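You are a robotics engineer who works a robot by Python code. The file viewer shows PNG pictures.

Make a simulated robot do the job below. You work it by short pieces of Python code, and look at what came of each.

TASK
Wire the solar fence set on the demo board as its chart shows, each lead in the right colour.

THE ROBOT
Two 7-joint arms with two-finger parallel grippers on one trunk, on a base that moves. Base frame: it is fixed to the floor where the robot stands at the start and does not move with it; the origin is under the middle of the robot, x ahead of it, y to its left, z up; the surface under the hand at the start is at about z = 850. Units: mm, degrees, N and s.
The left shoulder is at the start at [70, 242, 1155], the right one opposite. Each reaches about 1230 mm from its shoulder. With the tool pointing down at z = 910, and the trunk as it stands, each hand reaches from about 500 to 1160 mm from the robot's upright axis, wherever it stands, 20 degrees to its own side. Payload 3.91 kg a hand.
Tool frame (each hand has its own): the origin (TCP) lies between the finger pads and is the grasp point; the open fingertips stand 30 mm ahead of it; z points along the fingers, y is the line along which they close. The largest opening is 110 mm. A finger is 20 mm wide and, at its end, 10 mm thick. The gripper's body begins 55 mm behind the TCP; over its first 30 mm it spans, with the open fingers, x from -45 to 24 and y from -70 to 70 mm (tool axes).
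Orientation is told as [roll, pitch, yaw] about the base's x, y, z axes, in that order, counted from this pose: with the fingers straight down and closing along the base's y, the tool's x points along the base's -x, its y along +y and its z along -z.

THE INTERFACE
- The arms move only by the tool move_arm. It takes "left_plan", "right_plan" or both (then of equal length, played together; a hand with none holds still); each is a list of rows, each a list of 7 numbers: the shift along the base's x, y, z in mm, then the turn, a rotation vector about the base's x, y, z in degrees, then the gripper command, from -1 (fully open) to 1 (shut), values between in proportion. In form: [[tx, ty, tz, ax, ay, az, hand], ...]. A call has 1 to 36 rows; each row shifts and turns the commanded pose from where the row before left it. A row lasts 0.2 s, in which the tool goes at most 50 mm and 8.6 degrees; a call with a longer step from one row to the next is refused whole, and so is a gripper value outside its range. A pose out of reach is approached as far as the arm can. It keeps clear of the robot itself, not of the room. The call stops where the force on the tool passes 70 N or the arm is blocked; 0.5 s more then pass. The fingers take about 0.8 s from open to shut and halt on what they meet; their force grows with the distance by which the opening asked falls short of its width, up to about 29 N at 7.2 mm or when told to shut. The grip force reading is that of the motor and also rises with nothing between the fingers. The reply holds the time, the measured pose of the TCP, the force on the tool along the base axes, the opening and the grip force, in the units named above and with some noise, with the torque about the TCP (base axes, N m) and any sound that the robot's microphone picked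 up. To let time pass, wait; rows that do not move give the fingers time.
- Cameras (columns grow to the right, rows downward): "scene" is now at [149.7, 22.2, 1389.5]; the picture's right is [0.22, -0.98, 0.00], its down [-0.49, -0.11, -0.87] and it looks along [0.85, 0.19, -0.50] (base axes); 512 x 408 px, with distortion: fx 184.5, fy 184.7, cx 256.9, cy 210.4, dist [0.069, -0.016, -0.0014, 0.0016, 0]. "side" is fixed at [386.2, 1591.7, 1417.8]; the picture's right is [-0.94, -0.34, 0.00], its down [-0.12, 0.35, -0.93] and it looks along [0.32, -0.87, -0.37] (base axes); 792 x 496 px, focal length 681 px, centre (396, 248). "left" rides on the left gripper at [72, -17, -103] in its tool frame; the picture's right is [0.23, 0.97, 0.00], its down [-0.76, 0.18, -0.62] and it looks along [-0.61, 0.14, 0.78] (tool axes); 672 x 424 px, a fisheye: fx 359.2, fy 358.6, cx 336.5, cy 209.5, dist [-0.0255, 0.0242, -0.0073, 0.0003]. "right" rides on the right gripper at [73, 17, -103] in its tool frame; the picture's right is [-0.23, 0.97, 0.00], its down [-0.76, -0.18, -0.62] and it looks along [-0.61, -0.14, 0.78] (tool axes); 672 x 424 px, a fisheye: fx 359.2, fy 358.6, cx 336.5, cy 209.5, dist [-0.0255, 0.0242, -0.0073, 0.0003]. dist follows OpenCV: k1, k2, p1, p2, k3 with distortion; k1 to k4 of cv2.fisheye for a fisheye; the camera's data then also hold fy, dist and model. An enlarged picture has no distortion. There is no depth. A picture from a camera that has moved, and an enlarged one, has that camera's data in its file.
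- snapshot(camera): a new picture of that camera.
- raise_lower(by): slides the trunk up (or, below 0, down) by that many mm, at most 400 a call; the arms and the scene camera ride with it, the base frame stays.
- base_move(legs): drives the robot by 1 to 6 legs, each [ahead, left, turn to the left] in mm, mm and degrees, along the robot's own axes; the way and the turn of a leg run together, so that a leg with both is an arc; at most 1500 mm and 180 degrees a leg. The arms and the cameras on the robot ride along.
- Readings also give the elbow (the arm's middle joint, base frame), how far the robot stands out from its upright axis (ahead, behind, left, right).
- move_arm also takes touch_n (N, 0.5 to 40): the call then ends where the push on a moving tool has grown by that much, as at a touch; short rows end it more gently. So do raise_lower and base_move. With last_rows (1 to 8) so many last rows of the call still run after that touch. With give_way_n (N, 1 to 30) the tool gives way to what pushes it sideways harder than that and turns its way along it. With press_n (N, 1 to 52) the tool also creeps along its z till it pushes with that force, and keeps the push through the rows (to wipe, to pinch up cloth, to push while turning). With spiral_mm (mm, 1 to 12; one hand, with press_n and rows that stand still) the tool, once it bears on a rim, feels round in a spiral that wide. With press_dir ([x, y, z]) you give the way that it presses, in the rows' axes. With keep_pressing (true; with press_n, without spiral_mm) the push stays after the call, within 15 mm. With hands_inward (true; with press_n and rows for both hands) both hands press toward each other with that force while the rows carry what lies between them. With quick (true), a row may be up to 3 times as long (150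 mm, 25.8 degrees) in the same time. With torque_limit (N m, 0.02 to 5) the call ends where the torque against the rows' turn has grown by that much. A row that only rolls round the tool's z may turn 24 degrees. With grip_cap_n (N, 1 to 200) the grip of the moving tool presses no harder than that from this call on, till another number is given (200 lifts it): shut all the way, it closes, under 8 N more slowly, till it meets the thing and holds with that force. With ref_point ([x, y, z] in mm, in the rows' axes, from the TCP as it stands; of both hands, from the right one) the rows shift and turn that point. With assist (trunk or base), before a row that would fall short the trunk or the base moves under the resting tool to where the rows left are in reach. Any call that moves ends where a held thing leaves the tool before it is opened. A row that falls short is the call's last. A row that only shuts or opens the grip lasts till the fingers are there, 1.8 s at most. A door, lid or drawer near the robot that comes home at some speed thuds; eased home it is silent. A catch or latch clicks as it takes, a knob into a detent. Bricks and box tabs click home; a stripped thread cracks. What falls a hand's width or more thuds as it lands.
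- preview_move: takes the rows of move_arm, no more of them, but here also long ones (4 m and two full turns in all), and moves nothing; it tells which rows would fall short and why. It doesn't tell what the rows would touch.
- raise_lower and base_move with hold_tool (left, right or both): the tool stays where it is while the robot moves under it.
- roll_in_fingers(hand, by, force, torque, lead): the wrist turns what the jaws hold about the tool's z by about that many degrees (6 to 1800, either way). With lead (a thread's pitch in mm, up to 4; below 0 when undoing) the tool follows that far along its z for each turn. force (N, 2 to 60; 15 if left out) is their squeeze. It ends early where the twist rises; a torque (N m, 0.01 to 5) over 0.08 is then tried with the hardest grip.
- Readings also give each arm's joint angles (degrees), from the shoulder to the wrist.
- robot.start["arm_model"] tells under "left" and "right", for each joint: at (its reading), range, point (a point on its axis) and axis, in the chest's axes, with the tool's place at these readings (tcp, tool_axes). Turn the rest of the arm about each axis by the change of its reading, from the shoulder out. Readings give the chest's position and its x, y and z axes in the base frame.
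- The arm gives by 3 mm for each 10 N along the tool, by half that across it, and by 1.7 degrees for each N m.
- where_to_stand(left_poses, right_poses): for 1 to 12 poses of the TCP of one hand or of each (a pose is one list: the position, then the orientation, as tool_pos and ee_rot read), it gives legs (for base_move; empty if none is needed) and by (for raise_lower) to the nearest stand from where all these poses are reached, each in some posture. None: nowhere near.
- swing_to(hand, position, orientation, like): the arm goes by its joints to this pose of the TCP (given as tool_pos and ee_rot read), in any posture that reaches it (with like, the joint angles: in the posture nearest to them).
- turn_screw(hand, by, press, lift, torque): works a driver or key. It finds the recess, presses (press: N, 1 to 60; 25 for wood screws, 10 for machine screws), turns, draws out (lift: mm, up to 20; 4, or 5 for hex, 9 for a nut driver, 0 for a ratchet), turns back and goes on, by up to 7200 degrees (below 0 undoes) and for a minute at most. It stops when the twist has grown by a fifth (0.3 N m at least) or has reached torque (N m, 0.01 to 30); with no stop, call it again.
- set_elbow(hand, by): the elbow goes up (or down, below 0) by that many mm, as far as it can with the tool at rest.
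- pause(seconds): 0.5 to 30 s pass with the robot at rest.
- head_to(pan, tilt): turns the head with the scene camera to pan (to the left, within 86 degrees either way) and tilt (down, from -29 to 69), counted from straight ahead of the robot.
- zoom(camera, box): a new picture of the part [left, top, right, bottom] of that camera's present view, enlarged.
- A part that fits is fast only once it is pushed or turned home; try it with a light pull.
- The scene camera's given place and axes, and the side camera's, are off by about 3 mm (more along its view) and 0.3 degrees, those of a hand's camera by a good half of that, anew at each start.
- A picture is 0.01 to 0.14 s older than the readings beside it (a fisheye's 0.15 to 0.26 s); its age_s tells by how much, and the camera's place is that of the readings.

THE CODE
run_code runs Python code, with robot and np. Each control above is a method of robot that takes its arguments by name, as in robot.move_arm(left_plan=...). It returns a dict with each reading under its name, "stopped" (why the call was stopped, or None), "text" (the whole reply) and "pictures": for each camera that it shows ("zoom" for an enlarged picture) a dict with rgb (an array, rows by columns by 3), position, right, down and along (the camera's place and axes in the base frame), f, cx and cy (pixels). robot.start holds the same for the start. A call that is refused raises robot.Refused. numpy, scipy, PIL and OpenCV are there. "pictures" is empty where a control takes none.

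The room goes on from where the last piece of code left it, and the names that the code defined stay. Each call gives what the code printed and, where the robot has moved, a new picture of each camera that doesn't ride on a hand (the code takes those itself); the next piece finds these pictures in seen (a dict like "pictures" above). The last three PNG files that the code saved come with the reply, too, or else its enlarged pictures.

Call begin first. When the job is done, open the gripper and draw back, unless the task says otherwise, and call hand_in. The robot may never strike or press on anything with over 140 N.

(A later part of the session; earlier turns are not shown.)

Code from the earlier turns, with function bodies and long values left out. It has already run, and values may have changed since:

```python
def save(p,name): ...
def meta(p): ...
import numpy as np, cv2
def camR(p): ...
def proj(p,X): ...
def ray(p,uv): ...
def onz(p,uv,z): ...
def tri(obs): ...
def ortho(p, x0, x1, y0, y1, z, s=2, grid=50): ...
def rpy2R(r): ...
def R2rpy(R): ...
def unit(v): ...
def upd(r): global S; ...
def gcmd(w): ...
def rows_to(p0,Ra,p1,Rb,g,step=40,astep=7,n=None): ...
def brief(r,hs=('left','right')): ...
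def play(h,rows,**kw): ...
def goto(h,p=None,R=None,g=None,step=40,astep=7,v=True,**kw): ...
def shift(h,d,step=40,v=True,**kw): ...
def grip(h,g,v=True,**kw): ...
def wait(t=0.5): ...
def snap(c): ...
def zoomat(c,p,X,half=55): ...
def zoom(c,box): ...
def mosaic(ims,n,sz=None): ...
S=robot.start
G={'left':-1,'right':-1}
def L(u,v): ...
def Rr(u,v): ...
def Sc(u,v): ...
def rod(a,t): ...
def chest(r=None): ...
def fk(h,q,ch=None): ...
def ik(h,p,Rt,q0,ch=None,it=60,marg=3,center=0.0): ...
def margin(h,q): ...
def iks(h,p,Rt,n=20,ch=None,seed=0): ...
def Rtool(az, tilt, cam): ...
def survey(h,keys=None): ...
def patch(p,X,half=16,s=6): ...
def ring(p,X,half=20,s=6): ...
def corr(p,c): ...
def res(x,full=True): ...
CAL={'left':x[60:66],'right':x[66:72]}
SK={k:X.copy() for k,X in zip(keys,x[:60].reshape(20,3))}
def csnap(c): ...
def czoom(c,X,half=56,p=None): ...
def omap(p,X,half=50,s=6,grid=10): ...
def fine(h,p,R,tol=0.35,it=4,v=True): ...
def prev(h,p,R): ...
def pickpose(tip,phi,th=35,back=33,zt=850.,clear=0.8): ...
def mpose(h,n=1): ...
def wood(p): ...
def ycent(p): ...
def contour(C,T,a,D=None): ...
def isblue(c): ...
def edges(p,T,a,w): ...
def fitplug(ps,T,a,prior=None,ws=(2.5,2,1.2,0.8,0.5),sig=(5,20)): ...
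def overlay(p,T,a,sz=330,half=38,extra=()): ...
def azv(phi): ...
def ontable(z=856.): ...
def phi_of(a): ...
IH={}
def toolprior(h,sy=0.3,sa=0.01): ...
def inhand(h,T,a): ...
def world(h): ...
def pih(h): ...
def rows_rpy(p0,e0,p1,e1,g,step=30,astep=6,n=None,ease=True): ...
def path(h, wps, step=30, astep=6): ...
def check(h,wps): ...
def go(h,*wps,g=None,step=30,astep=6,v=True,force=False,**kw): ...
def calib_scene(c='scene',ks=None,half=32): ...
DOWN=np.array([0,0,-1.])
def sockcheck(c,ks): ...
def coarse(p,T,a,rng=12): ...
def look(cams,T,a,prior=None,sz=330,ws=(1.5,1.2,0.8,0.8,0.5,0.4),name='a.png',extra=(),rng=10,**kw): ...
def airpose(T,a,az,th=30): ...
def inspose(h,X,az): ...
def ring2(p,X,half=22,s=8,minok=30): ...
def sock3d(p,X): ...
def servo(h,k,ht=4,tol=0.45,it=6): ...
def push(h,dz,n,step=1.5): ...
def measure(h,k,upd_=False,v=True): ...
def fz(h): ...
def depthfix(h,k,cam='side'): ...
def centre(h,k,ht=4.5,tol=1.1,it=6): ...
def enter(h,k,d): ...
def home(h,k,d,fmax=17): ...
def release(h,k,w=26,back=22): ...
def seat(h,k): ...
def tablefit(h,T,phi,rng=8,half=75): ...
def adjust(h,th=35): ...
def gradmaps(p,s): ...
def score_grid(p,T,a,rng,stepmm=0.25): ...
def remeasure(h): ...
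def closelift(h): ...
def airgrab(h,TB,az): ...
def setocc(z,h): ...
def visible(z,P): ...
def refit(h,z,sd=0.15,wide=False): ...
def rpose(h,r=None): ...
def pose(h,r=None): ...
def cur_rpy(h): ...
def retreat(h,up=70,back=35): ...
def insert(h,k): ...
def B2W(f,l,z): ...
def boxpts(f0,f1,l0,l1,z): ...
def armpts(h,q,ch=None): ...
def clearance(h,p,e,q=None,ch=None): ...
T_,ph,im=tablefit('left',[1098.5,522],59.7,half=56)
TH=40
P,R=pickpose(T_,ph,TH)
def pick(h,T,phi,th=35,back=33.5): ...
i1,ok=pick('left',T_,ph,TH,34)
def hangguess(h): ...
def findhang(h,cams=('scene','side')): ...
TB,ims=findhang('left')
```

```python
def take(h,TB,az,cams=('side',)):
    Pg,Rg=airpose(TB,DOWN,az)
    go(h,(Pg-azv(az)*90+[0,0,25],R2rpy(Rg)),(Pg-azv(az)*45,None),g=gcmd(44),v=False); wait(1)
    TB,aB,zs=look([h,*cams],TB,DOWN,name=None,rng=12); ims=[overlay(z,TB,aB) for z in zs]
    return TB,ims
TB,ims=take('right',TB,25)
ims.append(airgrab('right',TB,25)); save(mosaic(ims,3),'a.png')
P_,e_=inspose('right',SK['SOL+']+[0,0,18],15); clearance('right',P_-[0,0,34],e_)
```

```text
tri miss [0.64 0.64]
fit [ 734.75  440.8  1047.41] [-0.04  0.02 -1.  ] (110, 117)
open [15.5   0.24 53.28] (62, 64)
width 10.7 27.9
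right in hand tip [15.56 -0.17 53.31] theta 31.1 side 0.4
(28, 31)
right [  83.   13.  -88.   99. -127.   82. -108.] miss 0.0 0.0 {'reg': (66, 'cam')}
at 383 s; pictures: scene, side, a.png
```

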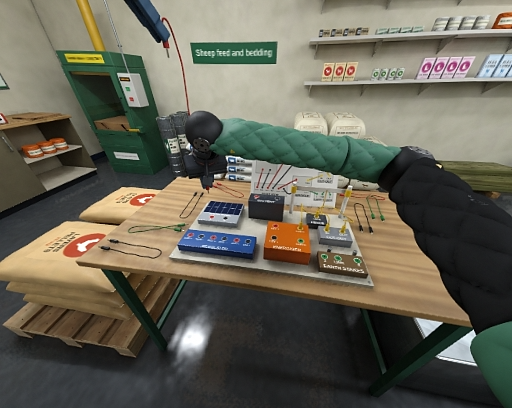

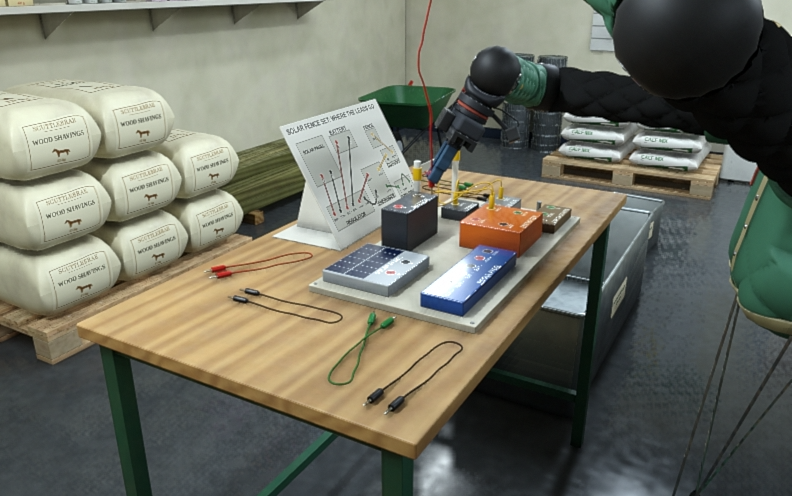

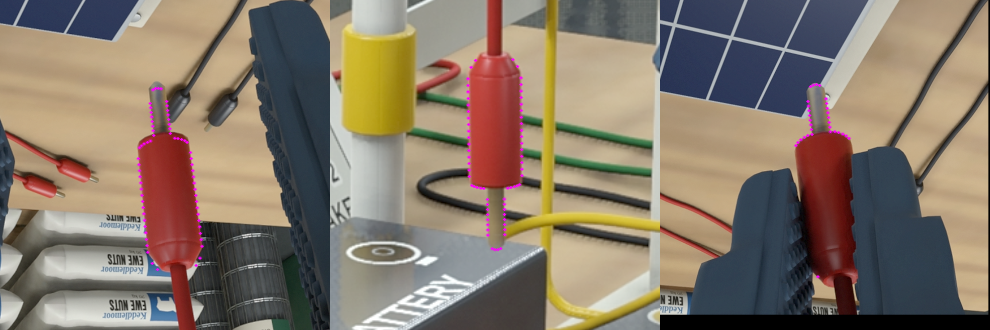

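```python
go('left',([760,620,1330],[0,-40,-35]),([780,670,1190],None),v=False)
def approach(h,k,az,via=(),cam='side'):
    P_,e_=inspose(h,SK[k]+[0,0,18],az)
    go(h,*[(P_+np.array(v),e_) for v in via],(P_,e_),step=20,v=False); wait()
    i1=remeasure(h); ih,im=depthfix(h,k,cam); print(ih); save(np.hstack([i1,im]),'a.png'); return ih
ih=approach('right','SOL+',15,[(0,0,60)])
```

```text
right in hand tip [15.68 -0.22 53.34] theta 31.3 side 0.2
(29, 31)
SOL+ pin-sock [ 2.64  2.33 18.19] refit [-0.03 -0.   -0.04] (29, 31) ring 120 bias [-3.51 -0.29 -0.25]
depthfix miss [0.06 0.06] change [-1.19 -0.13  0.92] [-0. -0. -1.] (55, 60) ring
(array([16.26, -0.05, 51.96]), array([0.52, 0.01, 0.85]))
at 391 s; pictures: scene, side, a.png
```

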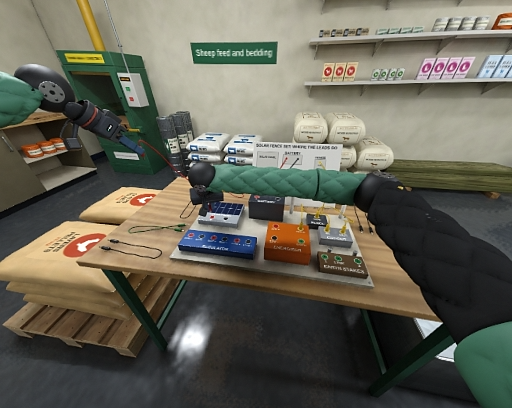

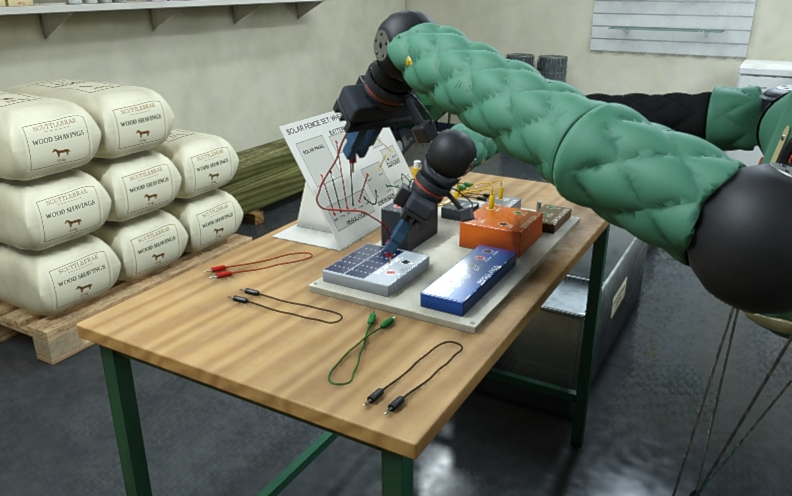

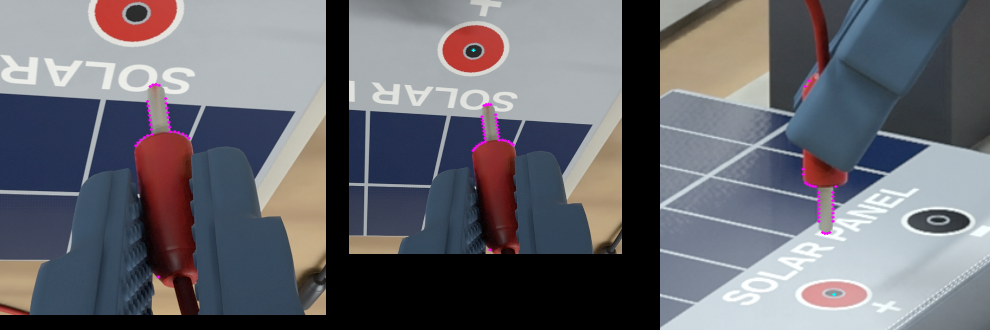

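```python
IH['right']=ih; ok=insert('right','SOL+')
```

```text
SOL+ pin-sock [ 1.43  2.17 19.11] refit [ 0.   -0.03 -0.  ] (28, 31) ring 120 bias [-3.49 -0.29 -0.27]
SOL+ pin-sock [-0.73 -0.19  5.13] refit [ 0.05 -0.02  0.06] (25, 29) ring 112 bias [-1.83 -0.08 -0.79]
enter [0.1, 0.1, 3.0] free
SOL+ pin-sock [-0.13  0.   -4.96] refit [ 0.09 -0.02  0.1 ] (21, 25) ring 109 bias [-2.78 -1.21 -2.13]
(10.6|1 -0 2) (6.8|-0 -0 2) (8.2|0 -1 5) (6.6|1 -1 8) (4.6|1 -1 7) (2.7|1 1 8) (2.9|2 0 10) (2.8|1 0 14) (2.8|3 -0 18) 
NOT HOME
at 404 s; pictures: scene, side, a.png
```

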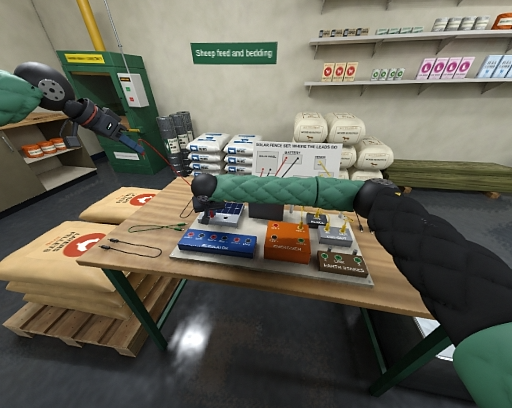

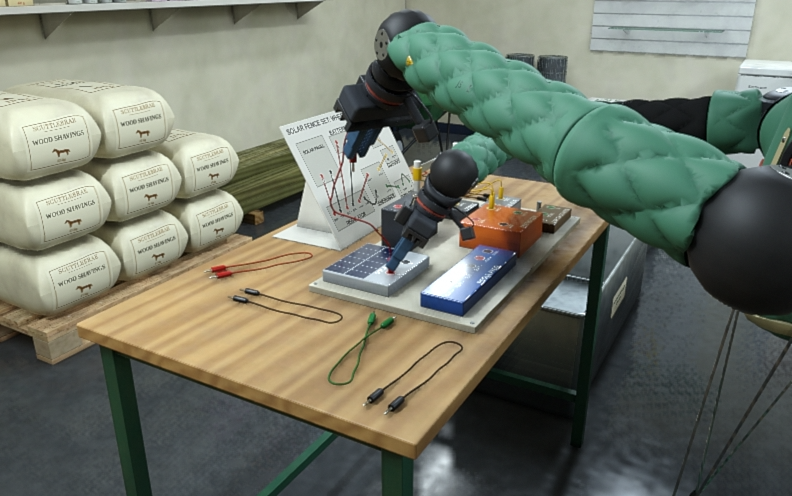

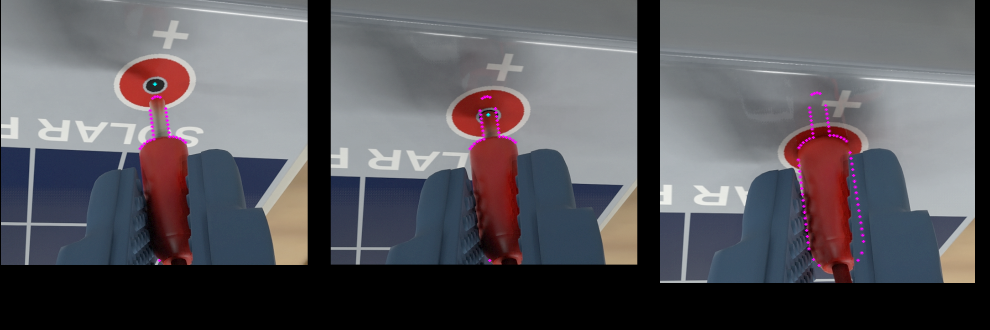

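```python
def insert(h,k):
    d,i1=centre(h,k); d,i2=enter(h,k,d); ims=[i1,i2]
    if d[2]>-1.2 or np.hypot(*d[:2])>2.5:
        print('NOT ENTERED'); save(mosaic(ims,3),'a.png'); return False
    left,F=home(h,k,d)
    if left<3.6 and F[2]>12:
        ims.append(release(h,k)); save(mosaic(ims,3),'a.png'); return True
    T,a=world(h); ims.append(overlay(czoom(h,T+[0,0,12],78),T,a)); save(mosaic(ims,3),'a.png'); print('NOT HOME'); return False
save(release('right','SOL+'),'b.png')
retreat('right'); go('right',([620,130,1160],[0,-25,15]),v=False)
go('left',([720,680,1040],[0,-40,0]),step=20,v=False)
ih=approach('left','SUN+',5,[(0,50,40)])
```

```text
SOL+ gap 0.09 (38, 46) ring 83
left in hand tip [16.38  0.58 52.77] theta 40.3 side 0.4
(26, 28)
SUN+ pin-sock [ 1.58  0.91 17.3 ] refit [ 0.01  0.06 -0.01] (26, 28) ring 120 bias [-1.79 -0.48  0.39]
depthfix miss [0.01 0.01] change [-1.26 -0.22  0.78] [ 0.   -0.01 -1.  ] (59, 62) no ring
(array([16.84,  0.52, 51.37]), array([0.65, 0.01, 0.76]))
at 420 s; pictures: scene, side, b.png, a.png
```

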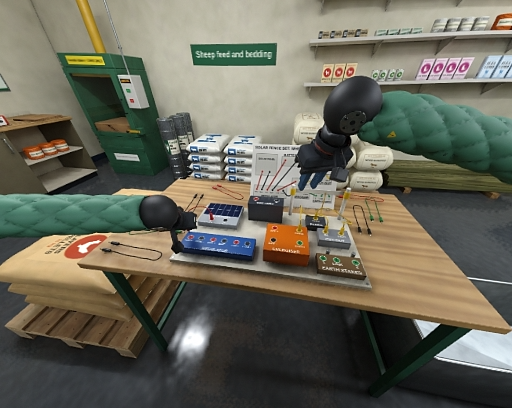

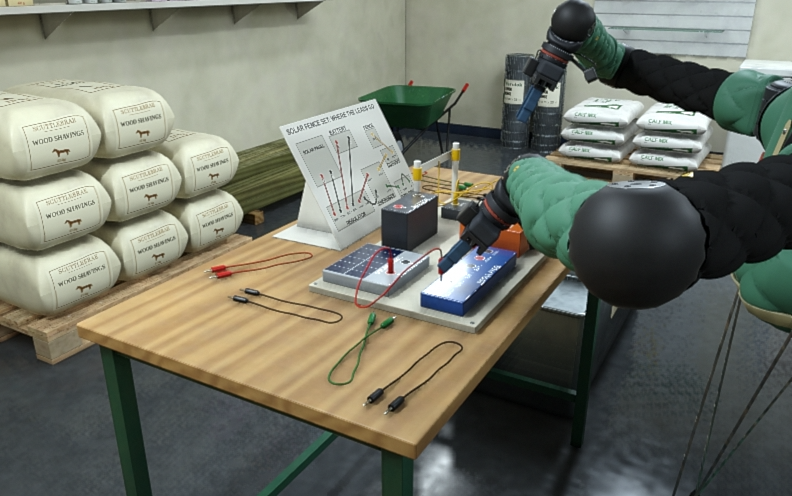

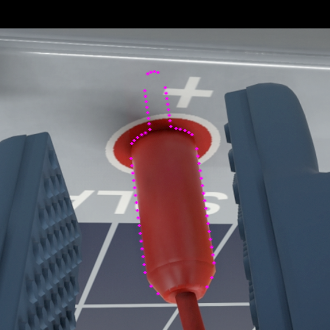

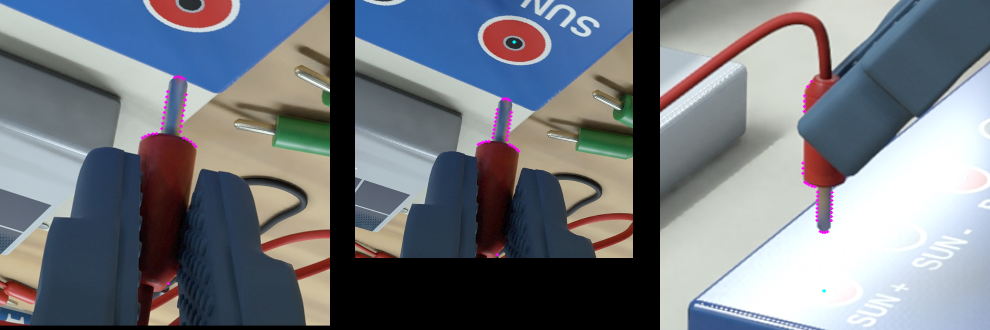

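```python
IH['left']=ih; ok=insert('left','SUN+')
if ok:
    retreat('left'); go('left',([700,680,1130],[0,0,-20]),g=-1,v=False); wait()
    pA=csnap('left'); zA=corr(zoom('left',[100,0,560,260]),CAL['left'])
    save(mosaic([ortho(zA,600,960,440,920,854,s=1.5),zoom('side',[290,230,490,420])],2),'b.png')
```

```text
SUN+ pin-sock [ 0.27  0.67 18.02] refit [-0.02 -0.03 -0.09] (28, 28) ring 120 bias [-1.76 -0.48  0.36]
SUN+ pin-sock [-0.31  0.1   4.31] refit [-0.04 -0.03 -0.06] (20, 20) ring 112 bias [-1.94 -0.68  0.61]
enter [-0.4, 0.4, 2.7] free
SUN+ pin-sock [ 0.25  0.12 -4.81] refit [ 0.02 -0.01 -0.02] (21, 23) ring 112 bias [-1.75 -0.33 -0.56]
(10.6|1 1 2) (7.9|-0 -2 3) (7.9|0 -1 6) (6.1|0 1 6) (5.0|0 2 10) (2.6|0 0 8) (1.6|1 -1 10) (1.5|1 0 14) (1.4|1 -0 19) 
SUN+ gap -0.24 (25, 46) ring 93
at 441 s; pictures: scene, side, a.png, b.png
```

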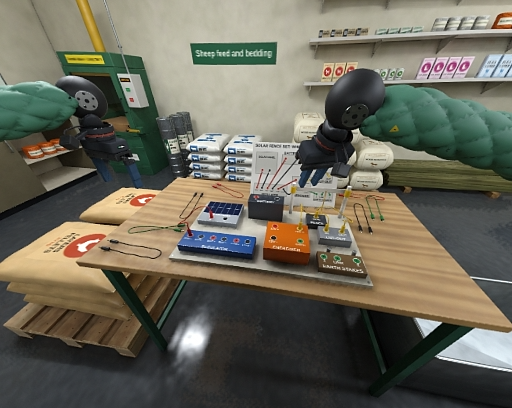

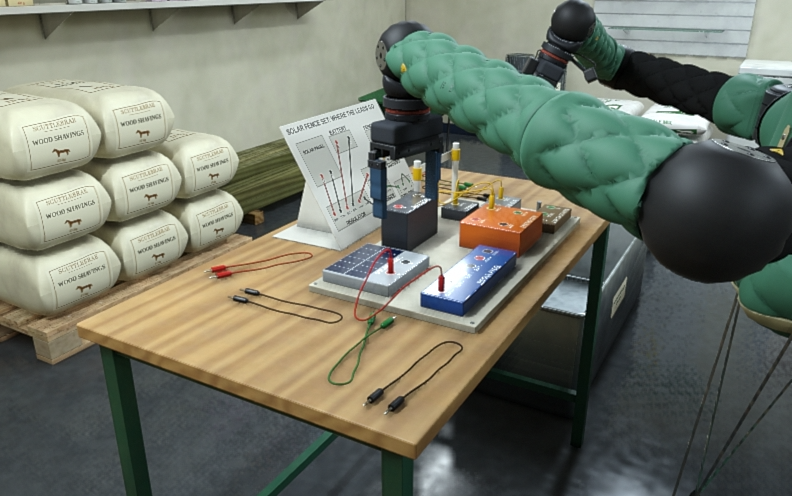

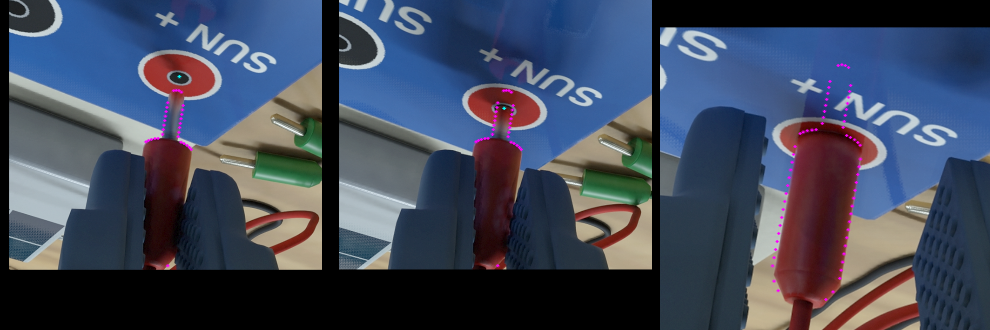

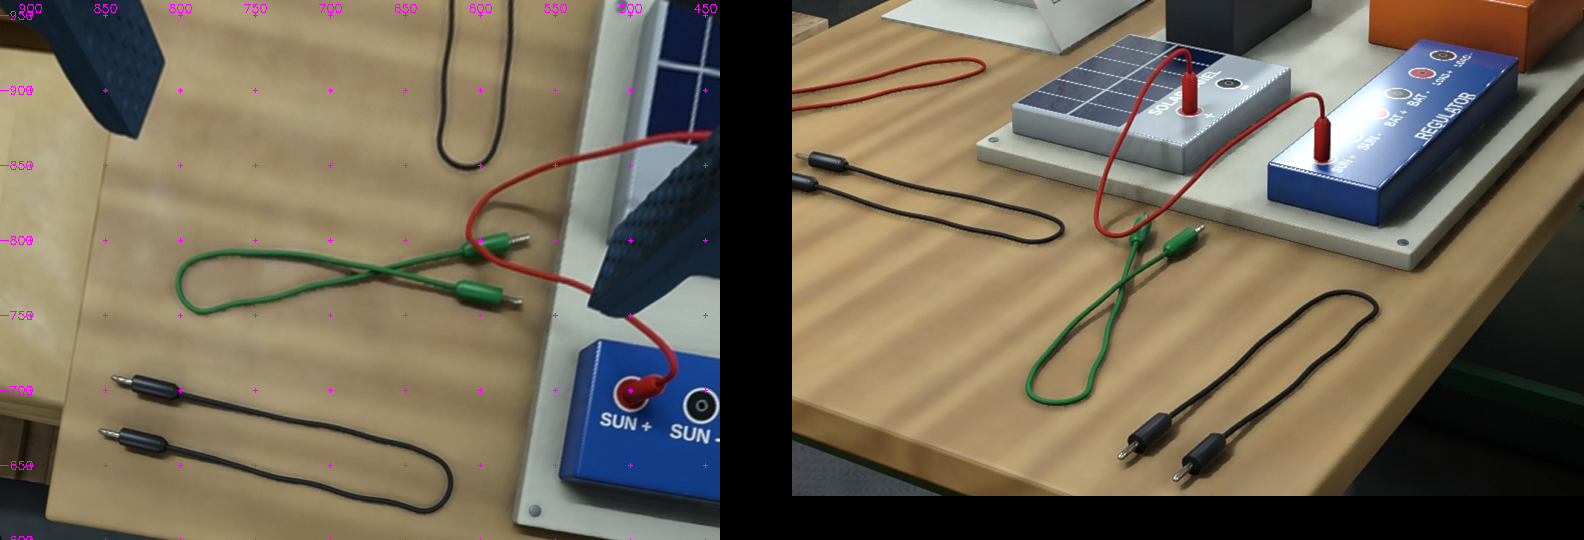

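```python
T_,ph,im=tablefit('left',[757.5,572.5],-101,half=56)
r=upd(robot.base_move(legs=[[-120,-40,0]])); print(r['robot x, y, heading'],r['stopped'])
P,R=pickpose(T_,ph,35,33.5); clearance('left',P,R2rpy(R)); print(check('left',[(P+[0,0,120],R2rpy(R)),(P,None)]))
for k in ('E1','E2'): clearance('right',SK[k]+[-13,0,36],[0,-30,0])
for k in ('EARTH','LINK'): clearance('left',SK[k]+[-20,0,36],[0,-35,-15])
save(im,'a.png')
```

```text
table plug [757.93 572.29 856.2 ] -102.7 (58, 60)
[-101.1, 230.3, -0.2] None
left [  85.   52. -101.   68.  149.  -79.   79.] miss 0.0 0.0 {}
every row is in reach
right [  78.   53.  -84.  128. -127.   84. -104.] miss 0.0 0.0 {'energ': (55, 'body')}
right [  76.   65.  -82.  131. -125.   78. -112.] miss 0.0 0.0 {}
left [  98.   22. -103.  115.   57.  -73.   86.] miss 0.0 0.0 {'energ': (68, 'body')}
left [  97.    9. -104.  110.   56.  -75.   95.] miss 0.0 0.0 {'energ': (52, 'body')}
at 442 s; pictures: scene, side, a.png
```

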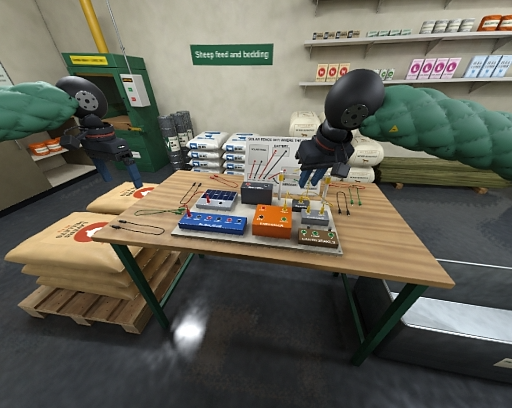

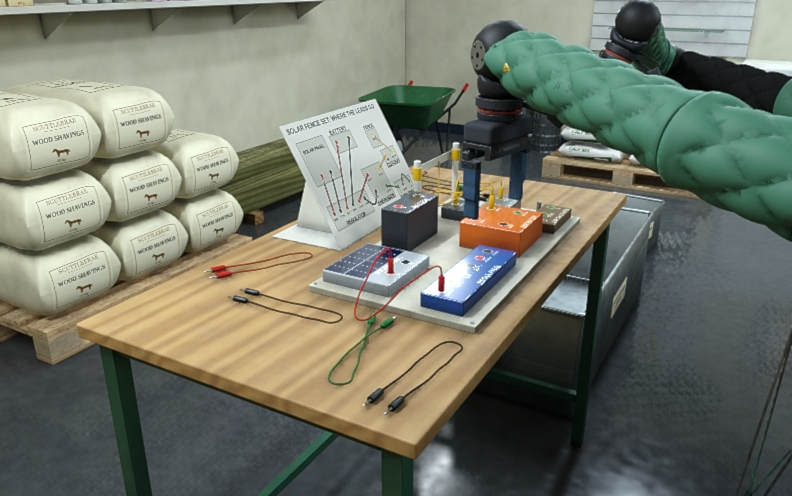

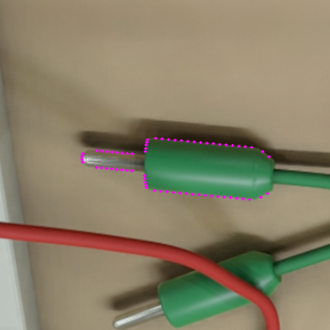

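```python
go('left',(P-azv(ph)*40+[0,0,150],R2rpy(R)),g=gcmd(26),v=False)
go('left',(P-azv(ph)*35+[0,0,12],None),step=20,v=False)
i1,ok=pick('left',T_,ph,35); 
save(mosaic([i1,cv2.resize(snap('left')['rgb'],(523,330))],2),'a.png')
```

```text
table plug [756.46 573.43 856.2 ] -103.1 (65, 66)
down at [767.84 624.63 883.86] planned [768.32 624.41 876.2 ] [-0.6, -0.5, -0.2] True
table plug [757.1  573.78 856.2 ] -103.0 (64, 66)
left in hand tip [ 7.1  -0.42 58.44] theta 34.9 side 0.6
at 454 s; pictures: scene, side, a.png
```

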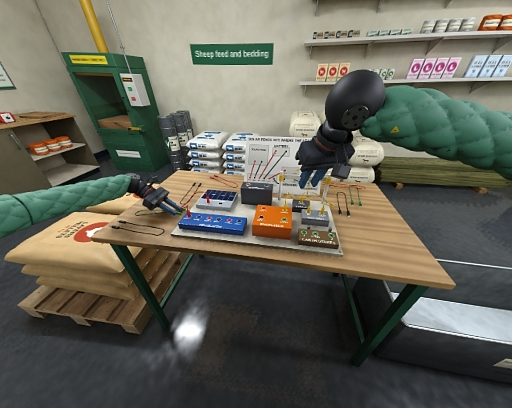

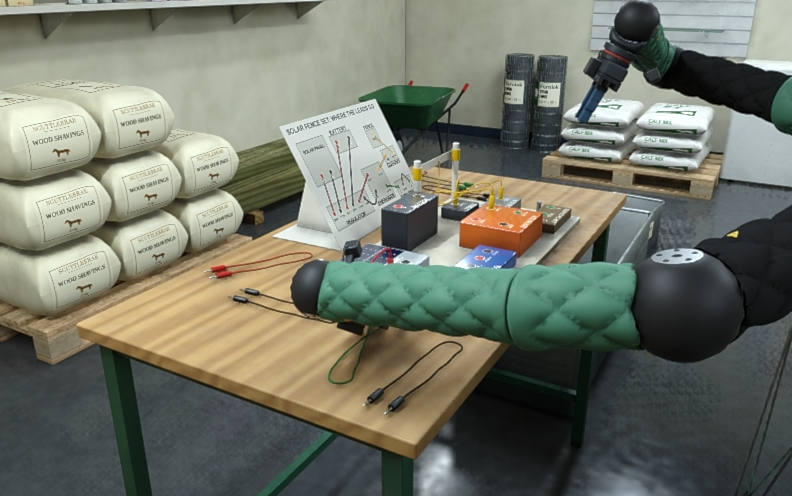

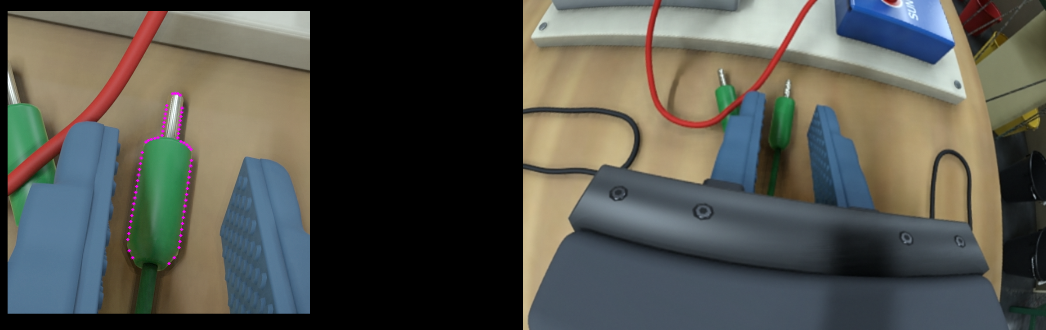

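```python
r=play('left',[[0,0,-1.2,0,0,0,G['left']]]*10,touch_n=3.5); wait(); print(pose('left')[0],S['left_wrist_force'],r['stopped'])
T_,ph,i1=tablefit('left',[757.1,573.8],-103,3); IH['left']=inhand('left',T_,azv(ph)); pih('left')
ims=[i1]
if pose('left')[0][2]<878:
    grip('left',gcmd(12),v=False); grip('left',1,v=False); shift('left',-azv(ph)*35+[0,0,12],step=8,v=False); shift('left',-azv(ph)*10+[0,0,40],step=10,v=False)
    print(S['left_grip_width']); ims.append(remeasure('left'))
save(mosaic(ims+[cv2.resize(snap('left')['rgb'],(523,330))],3),'a.png')
```

```text
[768.45 623.41 883.09] [-0.8, 0.4, 1.3] stopped in row 3 (left hand): the force on the tool changed by as much as was asked; the commanded pose now lies on the row's line, as far along as the tool got
table plug [757.79 572.74 856.2 ] -103.2 (65, 66)
left in hand tip [ 7.57 -0.63 57.84] theta 34.9 side 0.6
at 456 s; pictures: scene, side, a.png
```

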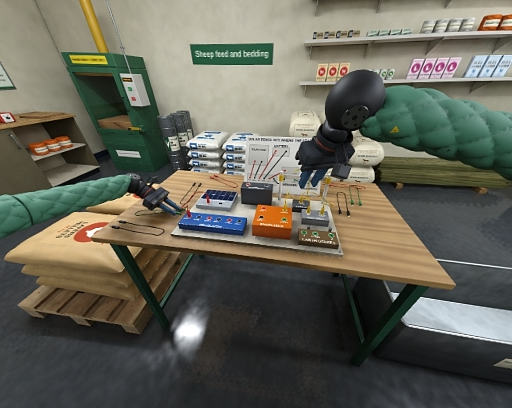

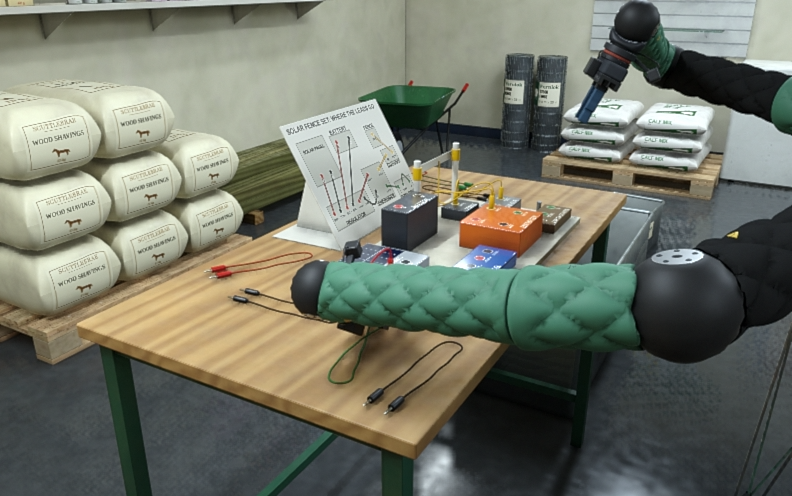

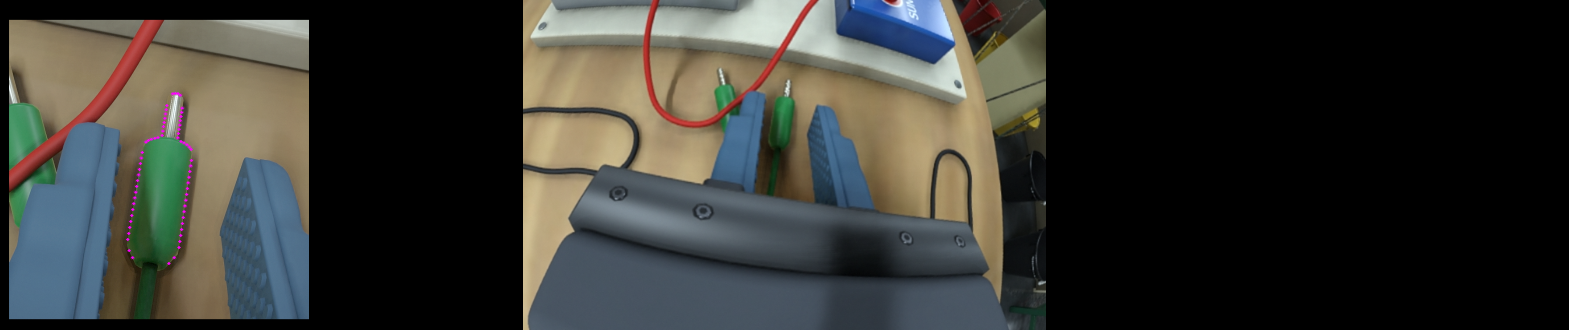

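```python
shift('left',[0,0,2],v=False); grip('left',gcmd(19),v=False)
r=play('left',[[0,0,-1.2,0,0,0,G['left']]]*11,touch_n=3.5); wait(); print(pose('left')[0],S['left_wrist_force'],r['stopped'])
T_,ph,i1=tablefit('left',[757.1,573.8],-103,3); IH['left']=inhand('left',T_,azv(ph)); pih('left')
ims=[i1]
if pose('left')[0][2]<878:
    grip('left',gcmd(12),v=False); grip('left',1,v=False); shift('left',-azv(ph)*35+[0,0,12],step=8,v=False); shift('left',-azv(ph)*10+[0,0,40],step=10,v=False)
    print(S['left_grip_width']); ims.append(remeasure('left'))
save(np.hstack(ims+[cv2.resize(snap('left')['rgb'],(523,330))]),'a.png')
```

```text
[767.66 623.45 876.82] [-0.9, -0.1, 0.6] stopped in row 10 (left hand): the force on the tool changed by as much as was asked; the commanded pose now lies on the row's line, as far along as the tool got
table plug [756.94 572.95 856.21] -103.3 (62, 66)
left in hand tip [12.62 -0.4  54.14] theta 34.9 side 0.8
10.6
left in hand tip [13.55  0.66 54.51] theta 34.7 side 1.1
(21, 21)
at 466 s; pictures: scene, side, a.png
```

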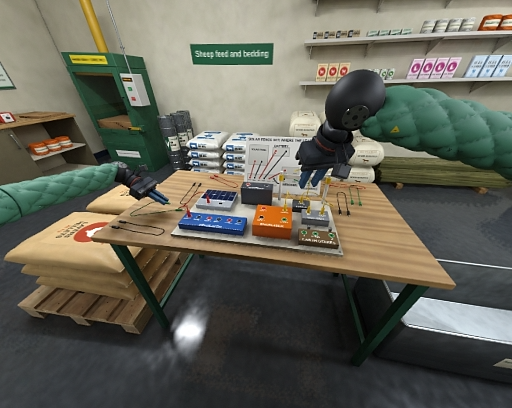

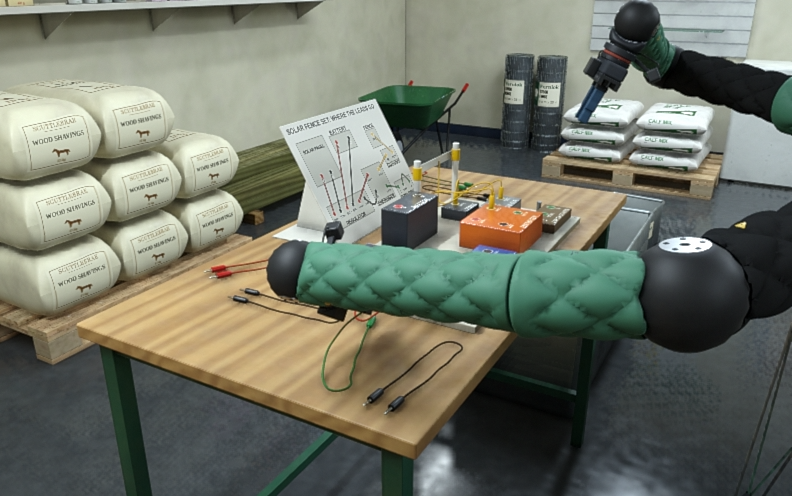

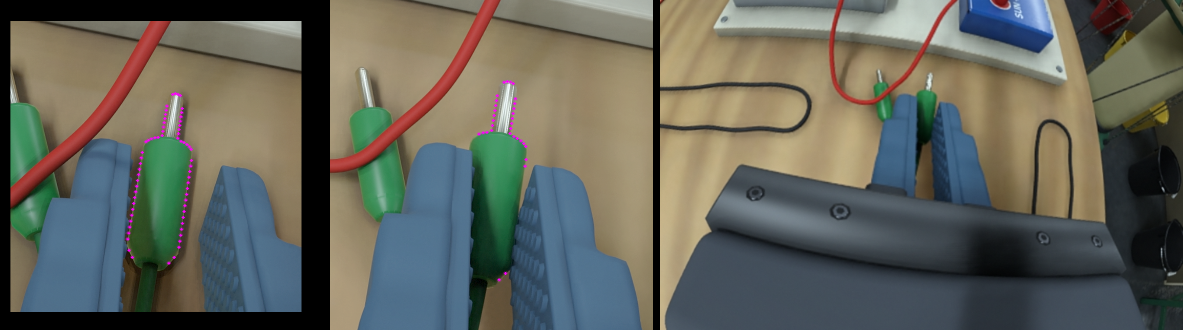

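```python
go('right',([500,-60,1130],[0,-30,15]),v=False)
go('left',([770,740,1120],[0,30,50]),([760,740,1280],[0,-5,10]),([740,700,1440],[0,-35,-25]),v=False); wait(1)
i0=cv2.resize(zoom('side',[250,100,530,380])['rgb'],(330,330))
go('left',([600,260,1450],[0,-35,-35]),v=False); wait(5)
TB,ims=findhang('left'); save(mosaic([i0]+ims,3),'a.png')
```

```text
tri miss [0.16 0.16]
fit [ 643.32  238.43 1041.37] [ 0.02  0.   -1.  ] (101, 122)
guess off [ 5.7   4.59 -3.12]
at 486 s; pictures: scene, side, a.png
```

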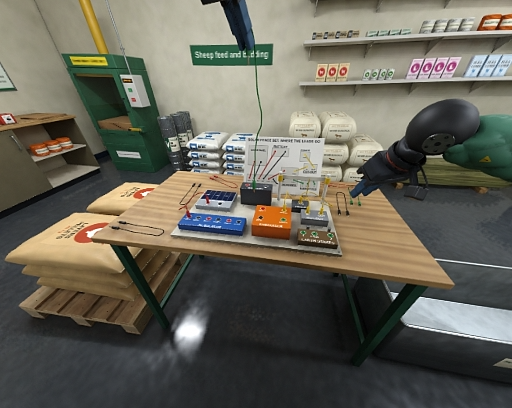

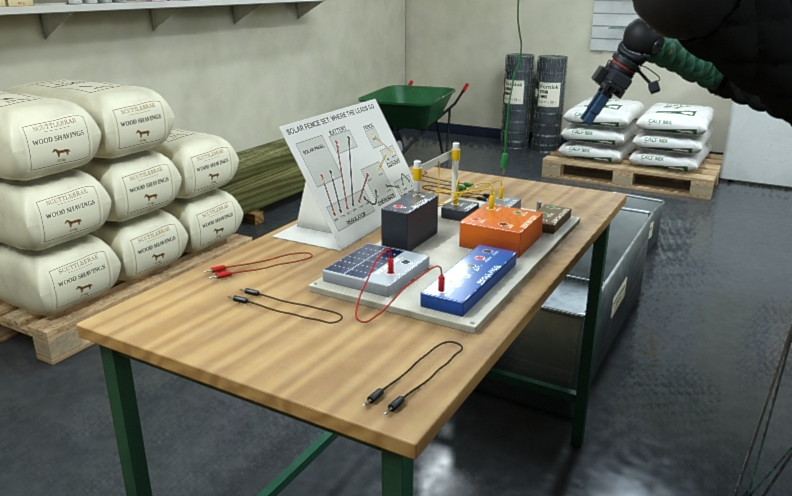

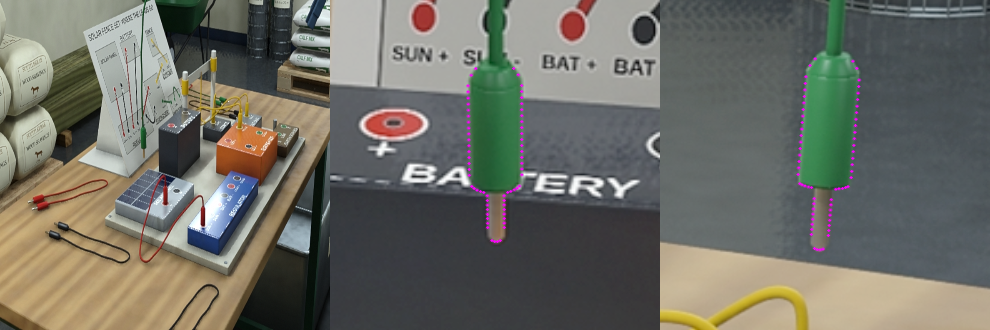

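```python
TB,ims=take('right',TB,15)
ims.append(airgrab('right',TB,15)); save(mosaic(ims,3),'b.png')
go('left',([640,370,1280],[0,-35,-45]),v=False)
go('right',([590,110,1090],[0,-30,5]),v=False)
go('left',([660,270,1150],[0,-35,-45]),v=False)
ih=approach('right','E1',0,[(0,0,80)])
```

```text
tri miss [0.86 0.86]
fit [ 643.04  239.97 1041.7 ] [ 0.02  0.01 -1.  ] (101, 116)
open [16.92 -0.8  53.85] (57, 65)
width 10.8 26.2
right in hand tip [14.   -0.11 52.84] theta 30.0 side 0.7
(28, 29)
right in hand tip [14.02 -0.14 52.82] theta 29.9 side 0.5
(30, 31)
E1 pin-sock [ 0.14  1.75 18.15] refit [-0.01 -0.06  0.03] (30, 30) ring 120 bias [-1.45 -1.24 -0.74]
depthfix miss [0.12 0.12] change [-0.71  0.06  0.58] [ 0.01 -0.01 -1.  ] (48, 56) no ring
(array([14.35, -0.14, 51.94]), array([0.49, 0.  , 0.87]))
at 510 s; pictures: scene, side, b.png, a.png
```

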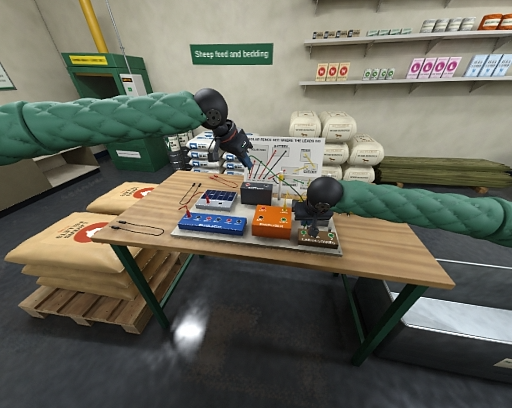

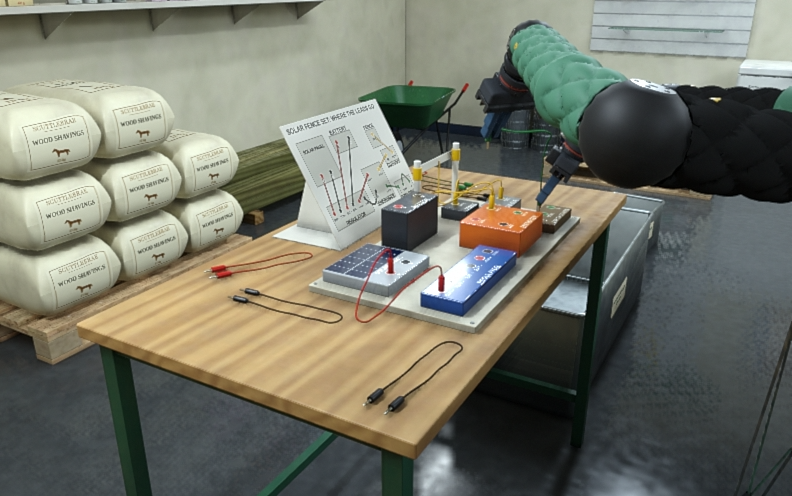

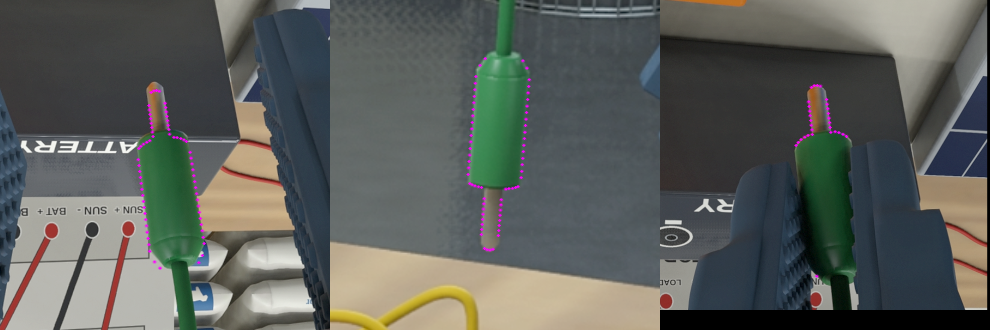

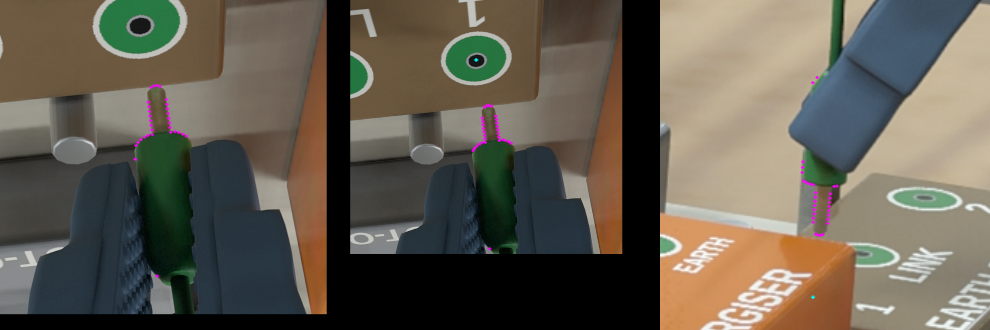

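```python
shift('left',[0,-10,-30],v=False)
IH['right']=ih; ok=insert('right','E1')
import shutil
if ok:
    shutil.copy('a.png','b.png')
    retreat('right'); go('right',([520,-150,1130],[0,-25,15]),v=False)
    ih=approach('left','EARTH',-25,[(30,30,90),(0,0,30)])
    save(zoom('scene',[260,160,360,260]),'c.png')
```

```text
E1 pin-sock [-0.58  1.74 18.88] refit [0.01 0.01 0.06] (30, 30) ring 120 bias [-1.34 -1.26 -0.97]
E1 pin-sock [ 0.71 -1.11  4.76] refit [0.02 0.05 0.02] (28, 30) ring 112 bias [-1.29  0.26  0.06]
E1 pin-sock [0.75 0.19 4.19] refit [ 0.04 -0.01  0.01] (27, 28) ring 112 bias [-1.57  0.2  -0.37]
enter [0.7, -1.7, 3.4] free
E1 pin-sock [-0.02 -0.04 -5.47] refit [-0.01 -0.15  0.05] (19, 23) ring 104 bias [-0.64  0.58 -0.93]
(9.8|0 -1 2) (7.9|1 -2 3) (7.2|1 -1 6) (5.4|-0 -2 8) (4.0|1 -2 8) (1.0|1 -2 9) (0.6|2 -1 12) (0.5|0 -2 16) (0.5|1 -3 21) 
E1 gap 0.01 (43, 50) ring 93
left in hand tip [13.85  0.29 54.7 ] theta 34.8 side 0.6
(28, 31)
EARTH pin-sock [-0.93  0.08 16.67] refit [ 0.09 -0.03  0.05] (28, 31) ring 120 bias [-1.26 -0.12  0.66]
depthfix miss [0.16 0.16] change [-1.    0.3   0.73] [-0.01 -0.01 -1.  ] (62, 63) ring
(array([14.18,  0.13, 53.52]), array([0.58, 0.01, 0.82]))
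at 537 s; pictures: scene, side, b.png, a.png, c.png
```

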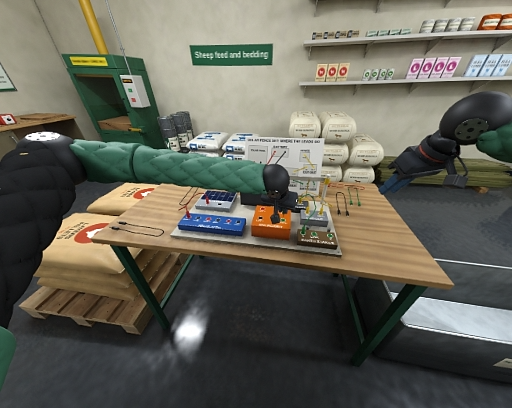

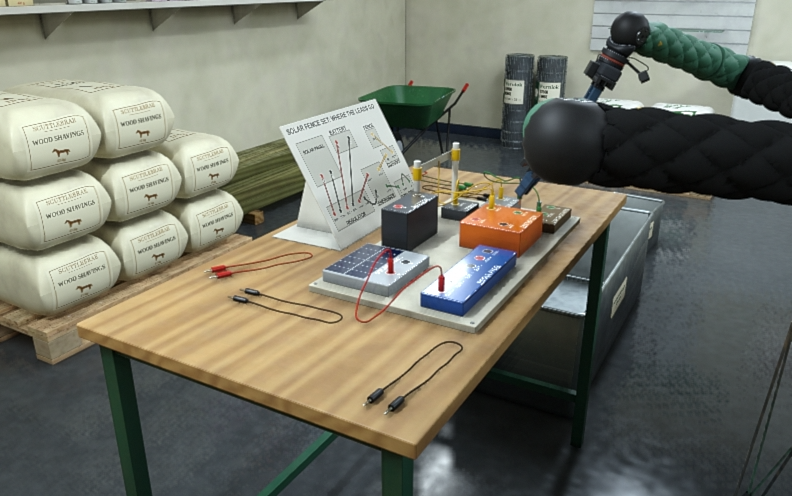

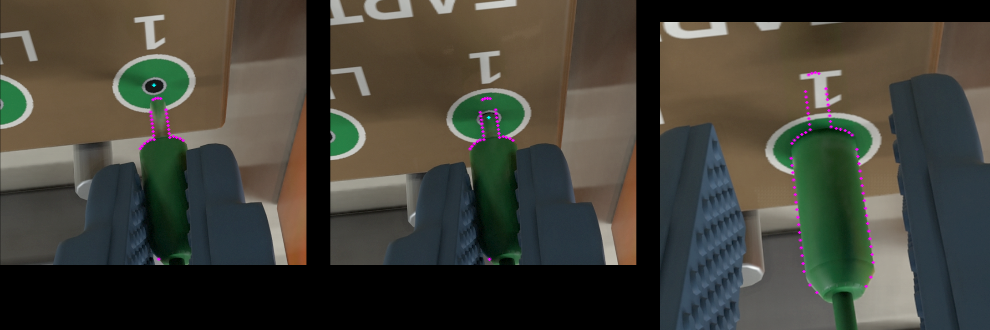

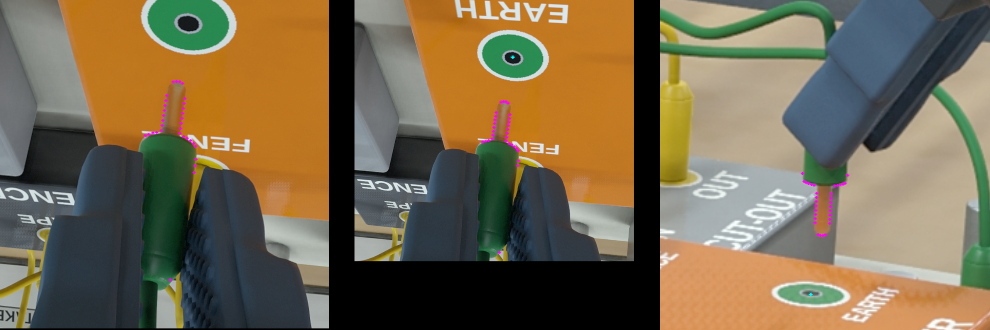

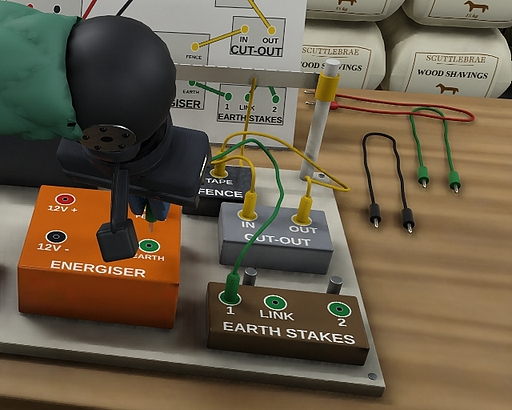

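```python
IH['left']=ih; ok=insert('left','EARTH')
if ok:
    retreat('left'); go('left',([560,420,1150],[0,-20,-30]),v=False)
    go('right',([830,-290,1150],[0,0,-20]),g=-1); wait()
    pA=csnap('right'); zA=corr(zoom('right',[120,0,560,260]),CAL['right'])
    save(ortho(zA,700,1130,-430,-100,854,s=2),'b.png')
```

```text
EARTH pin-sock [-1.93  0.34 17.32] refit [-0.01 -0.01 -0.04] (30, 30) ring 120 bias [-1.28 -0.09  0.7 ]
EARTH pin-sock [-0.59 -0.21  4.43] refit [ 0.02  0.02 -0.02] (31, 31) ring 113 bias [ 0.56 -0.45  0.89]
enter [-0.7, 0.7, 3.6] free
EARTH pin-sock [ 0.12 -0.01 -5.46] refit [ 0.03 -0.04  0.02] (23, 25) ring 112 bias [-0.69 -1.11  0.15]
(11.2|-1 -0 3) (7.1|0 -1 4) (5.7|2 0 6) (5.3|-0 -1 6) (4.0|0 -0 12) (0.7|-1 -0 9) (0.5|0 0 11) (0.4|1 0 15) (0.3|0 -1 20) 
EARTH gap 0.74 (34, 46) ring 93
right pos [ 829.8 -288.6 1148.7] rot [ -0.1   0.3 -19.9] F [-0.7 -1.1  0.9] w 110.0 gf 0.2 q [94, 48, -74, 66, -96, 108, -143]
  > right joints allow a turn about the tool's z of: [310.0, -20.0]
at 561 s; pictures: scene, side, a.png, b.png
```

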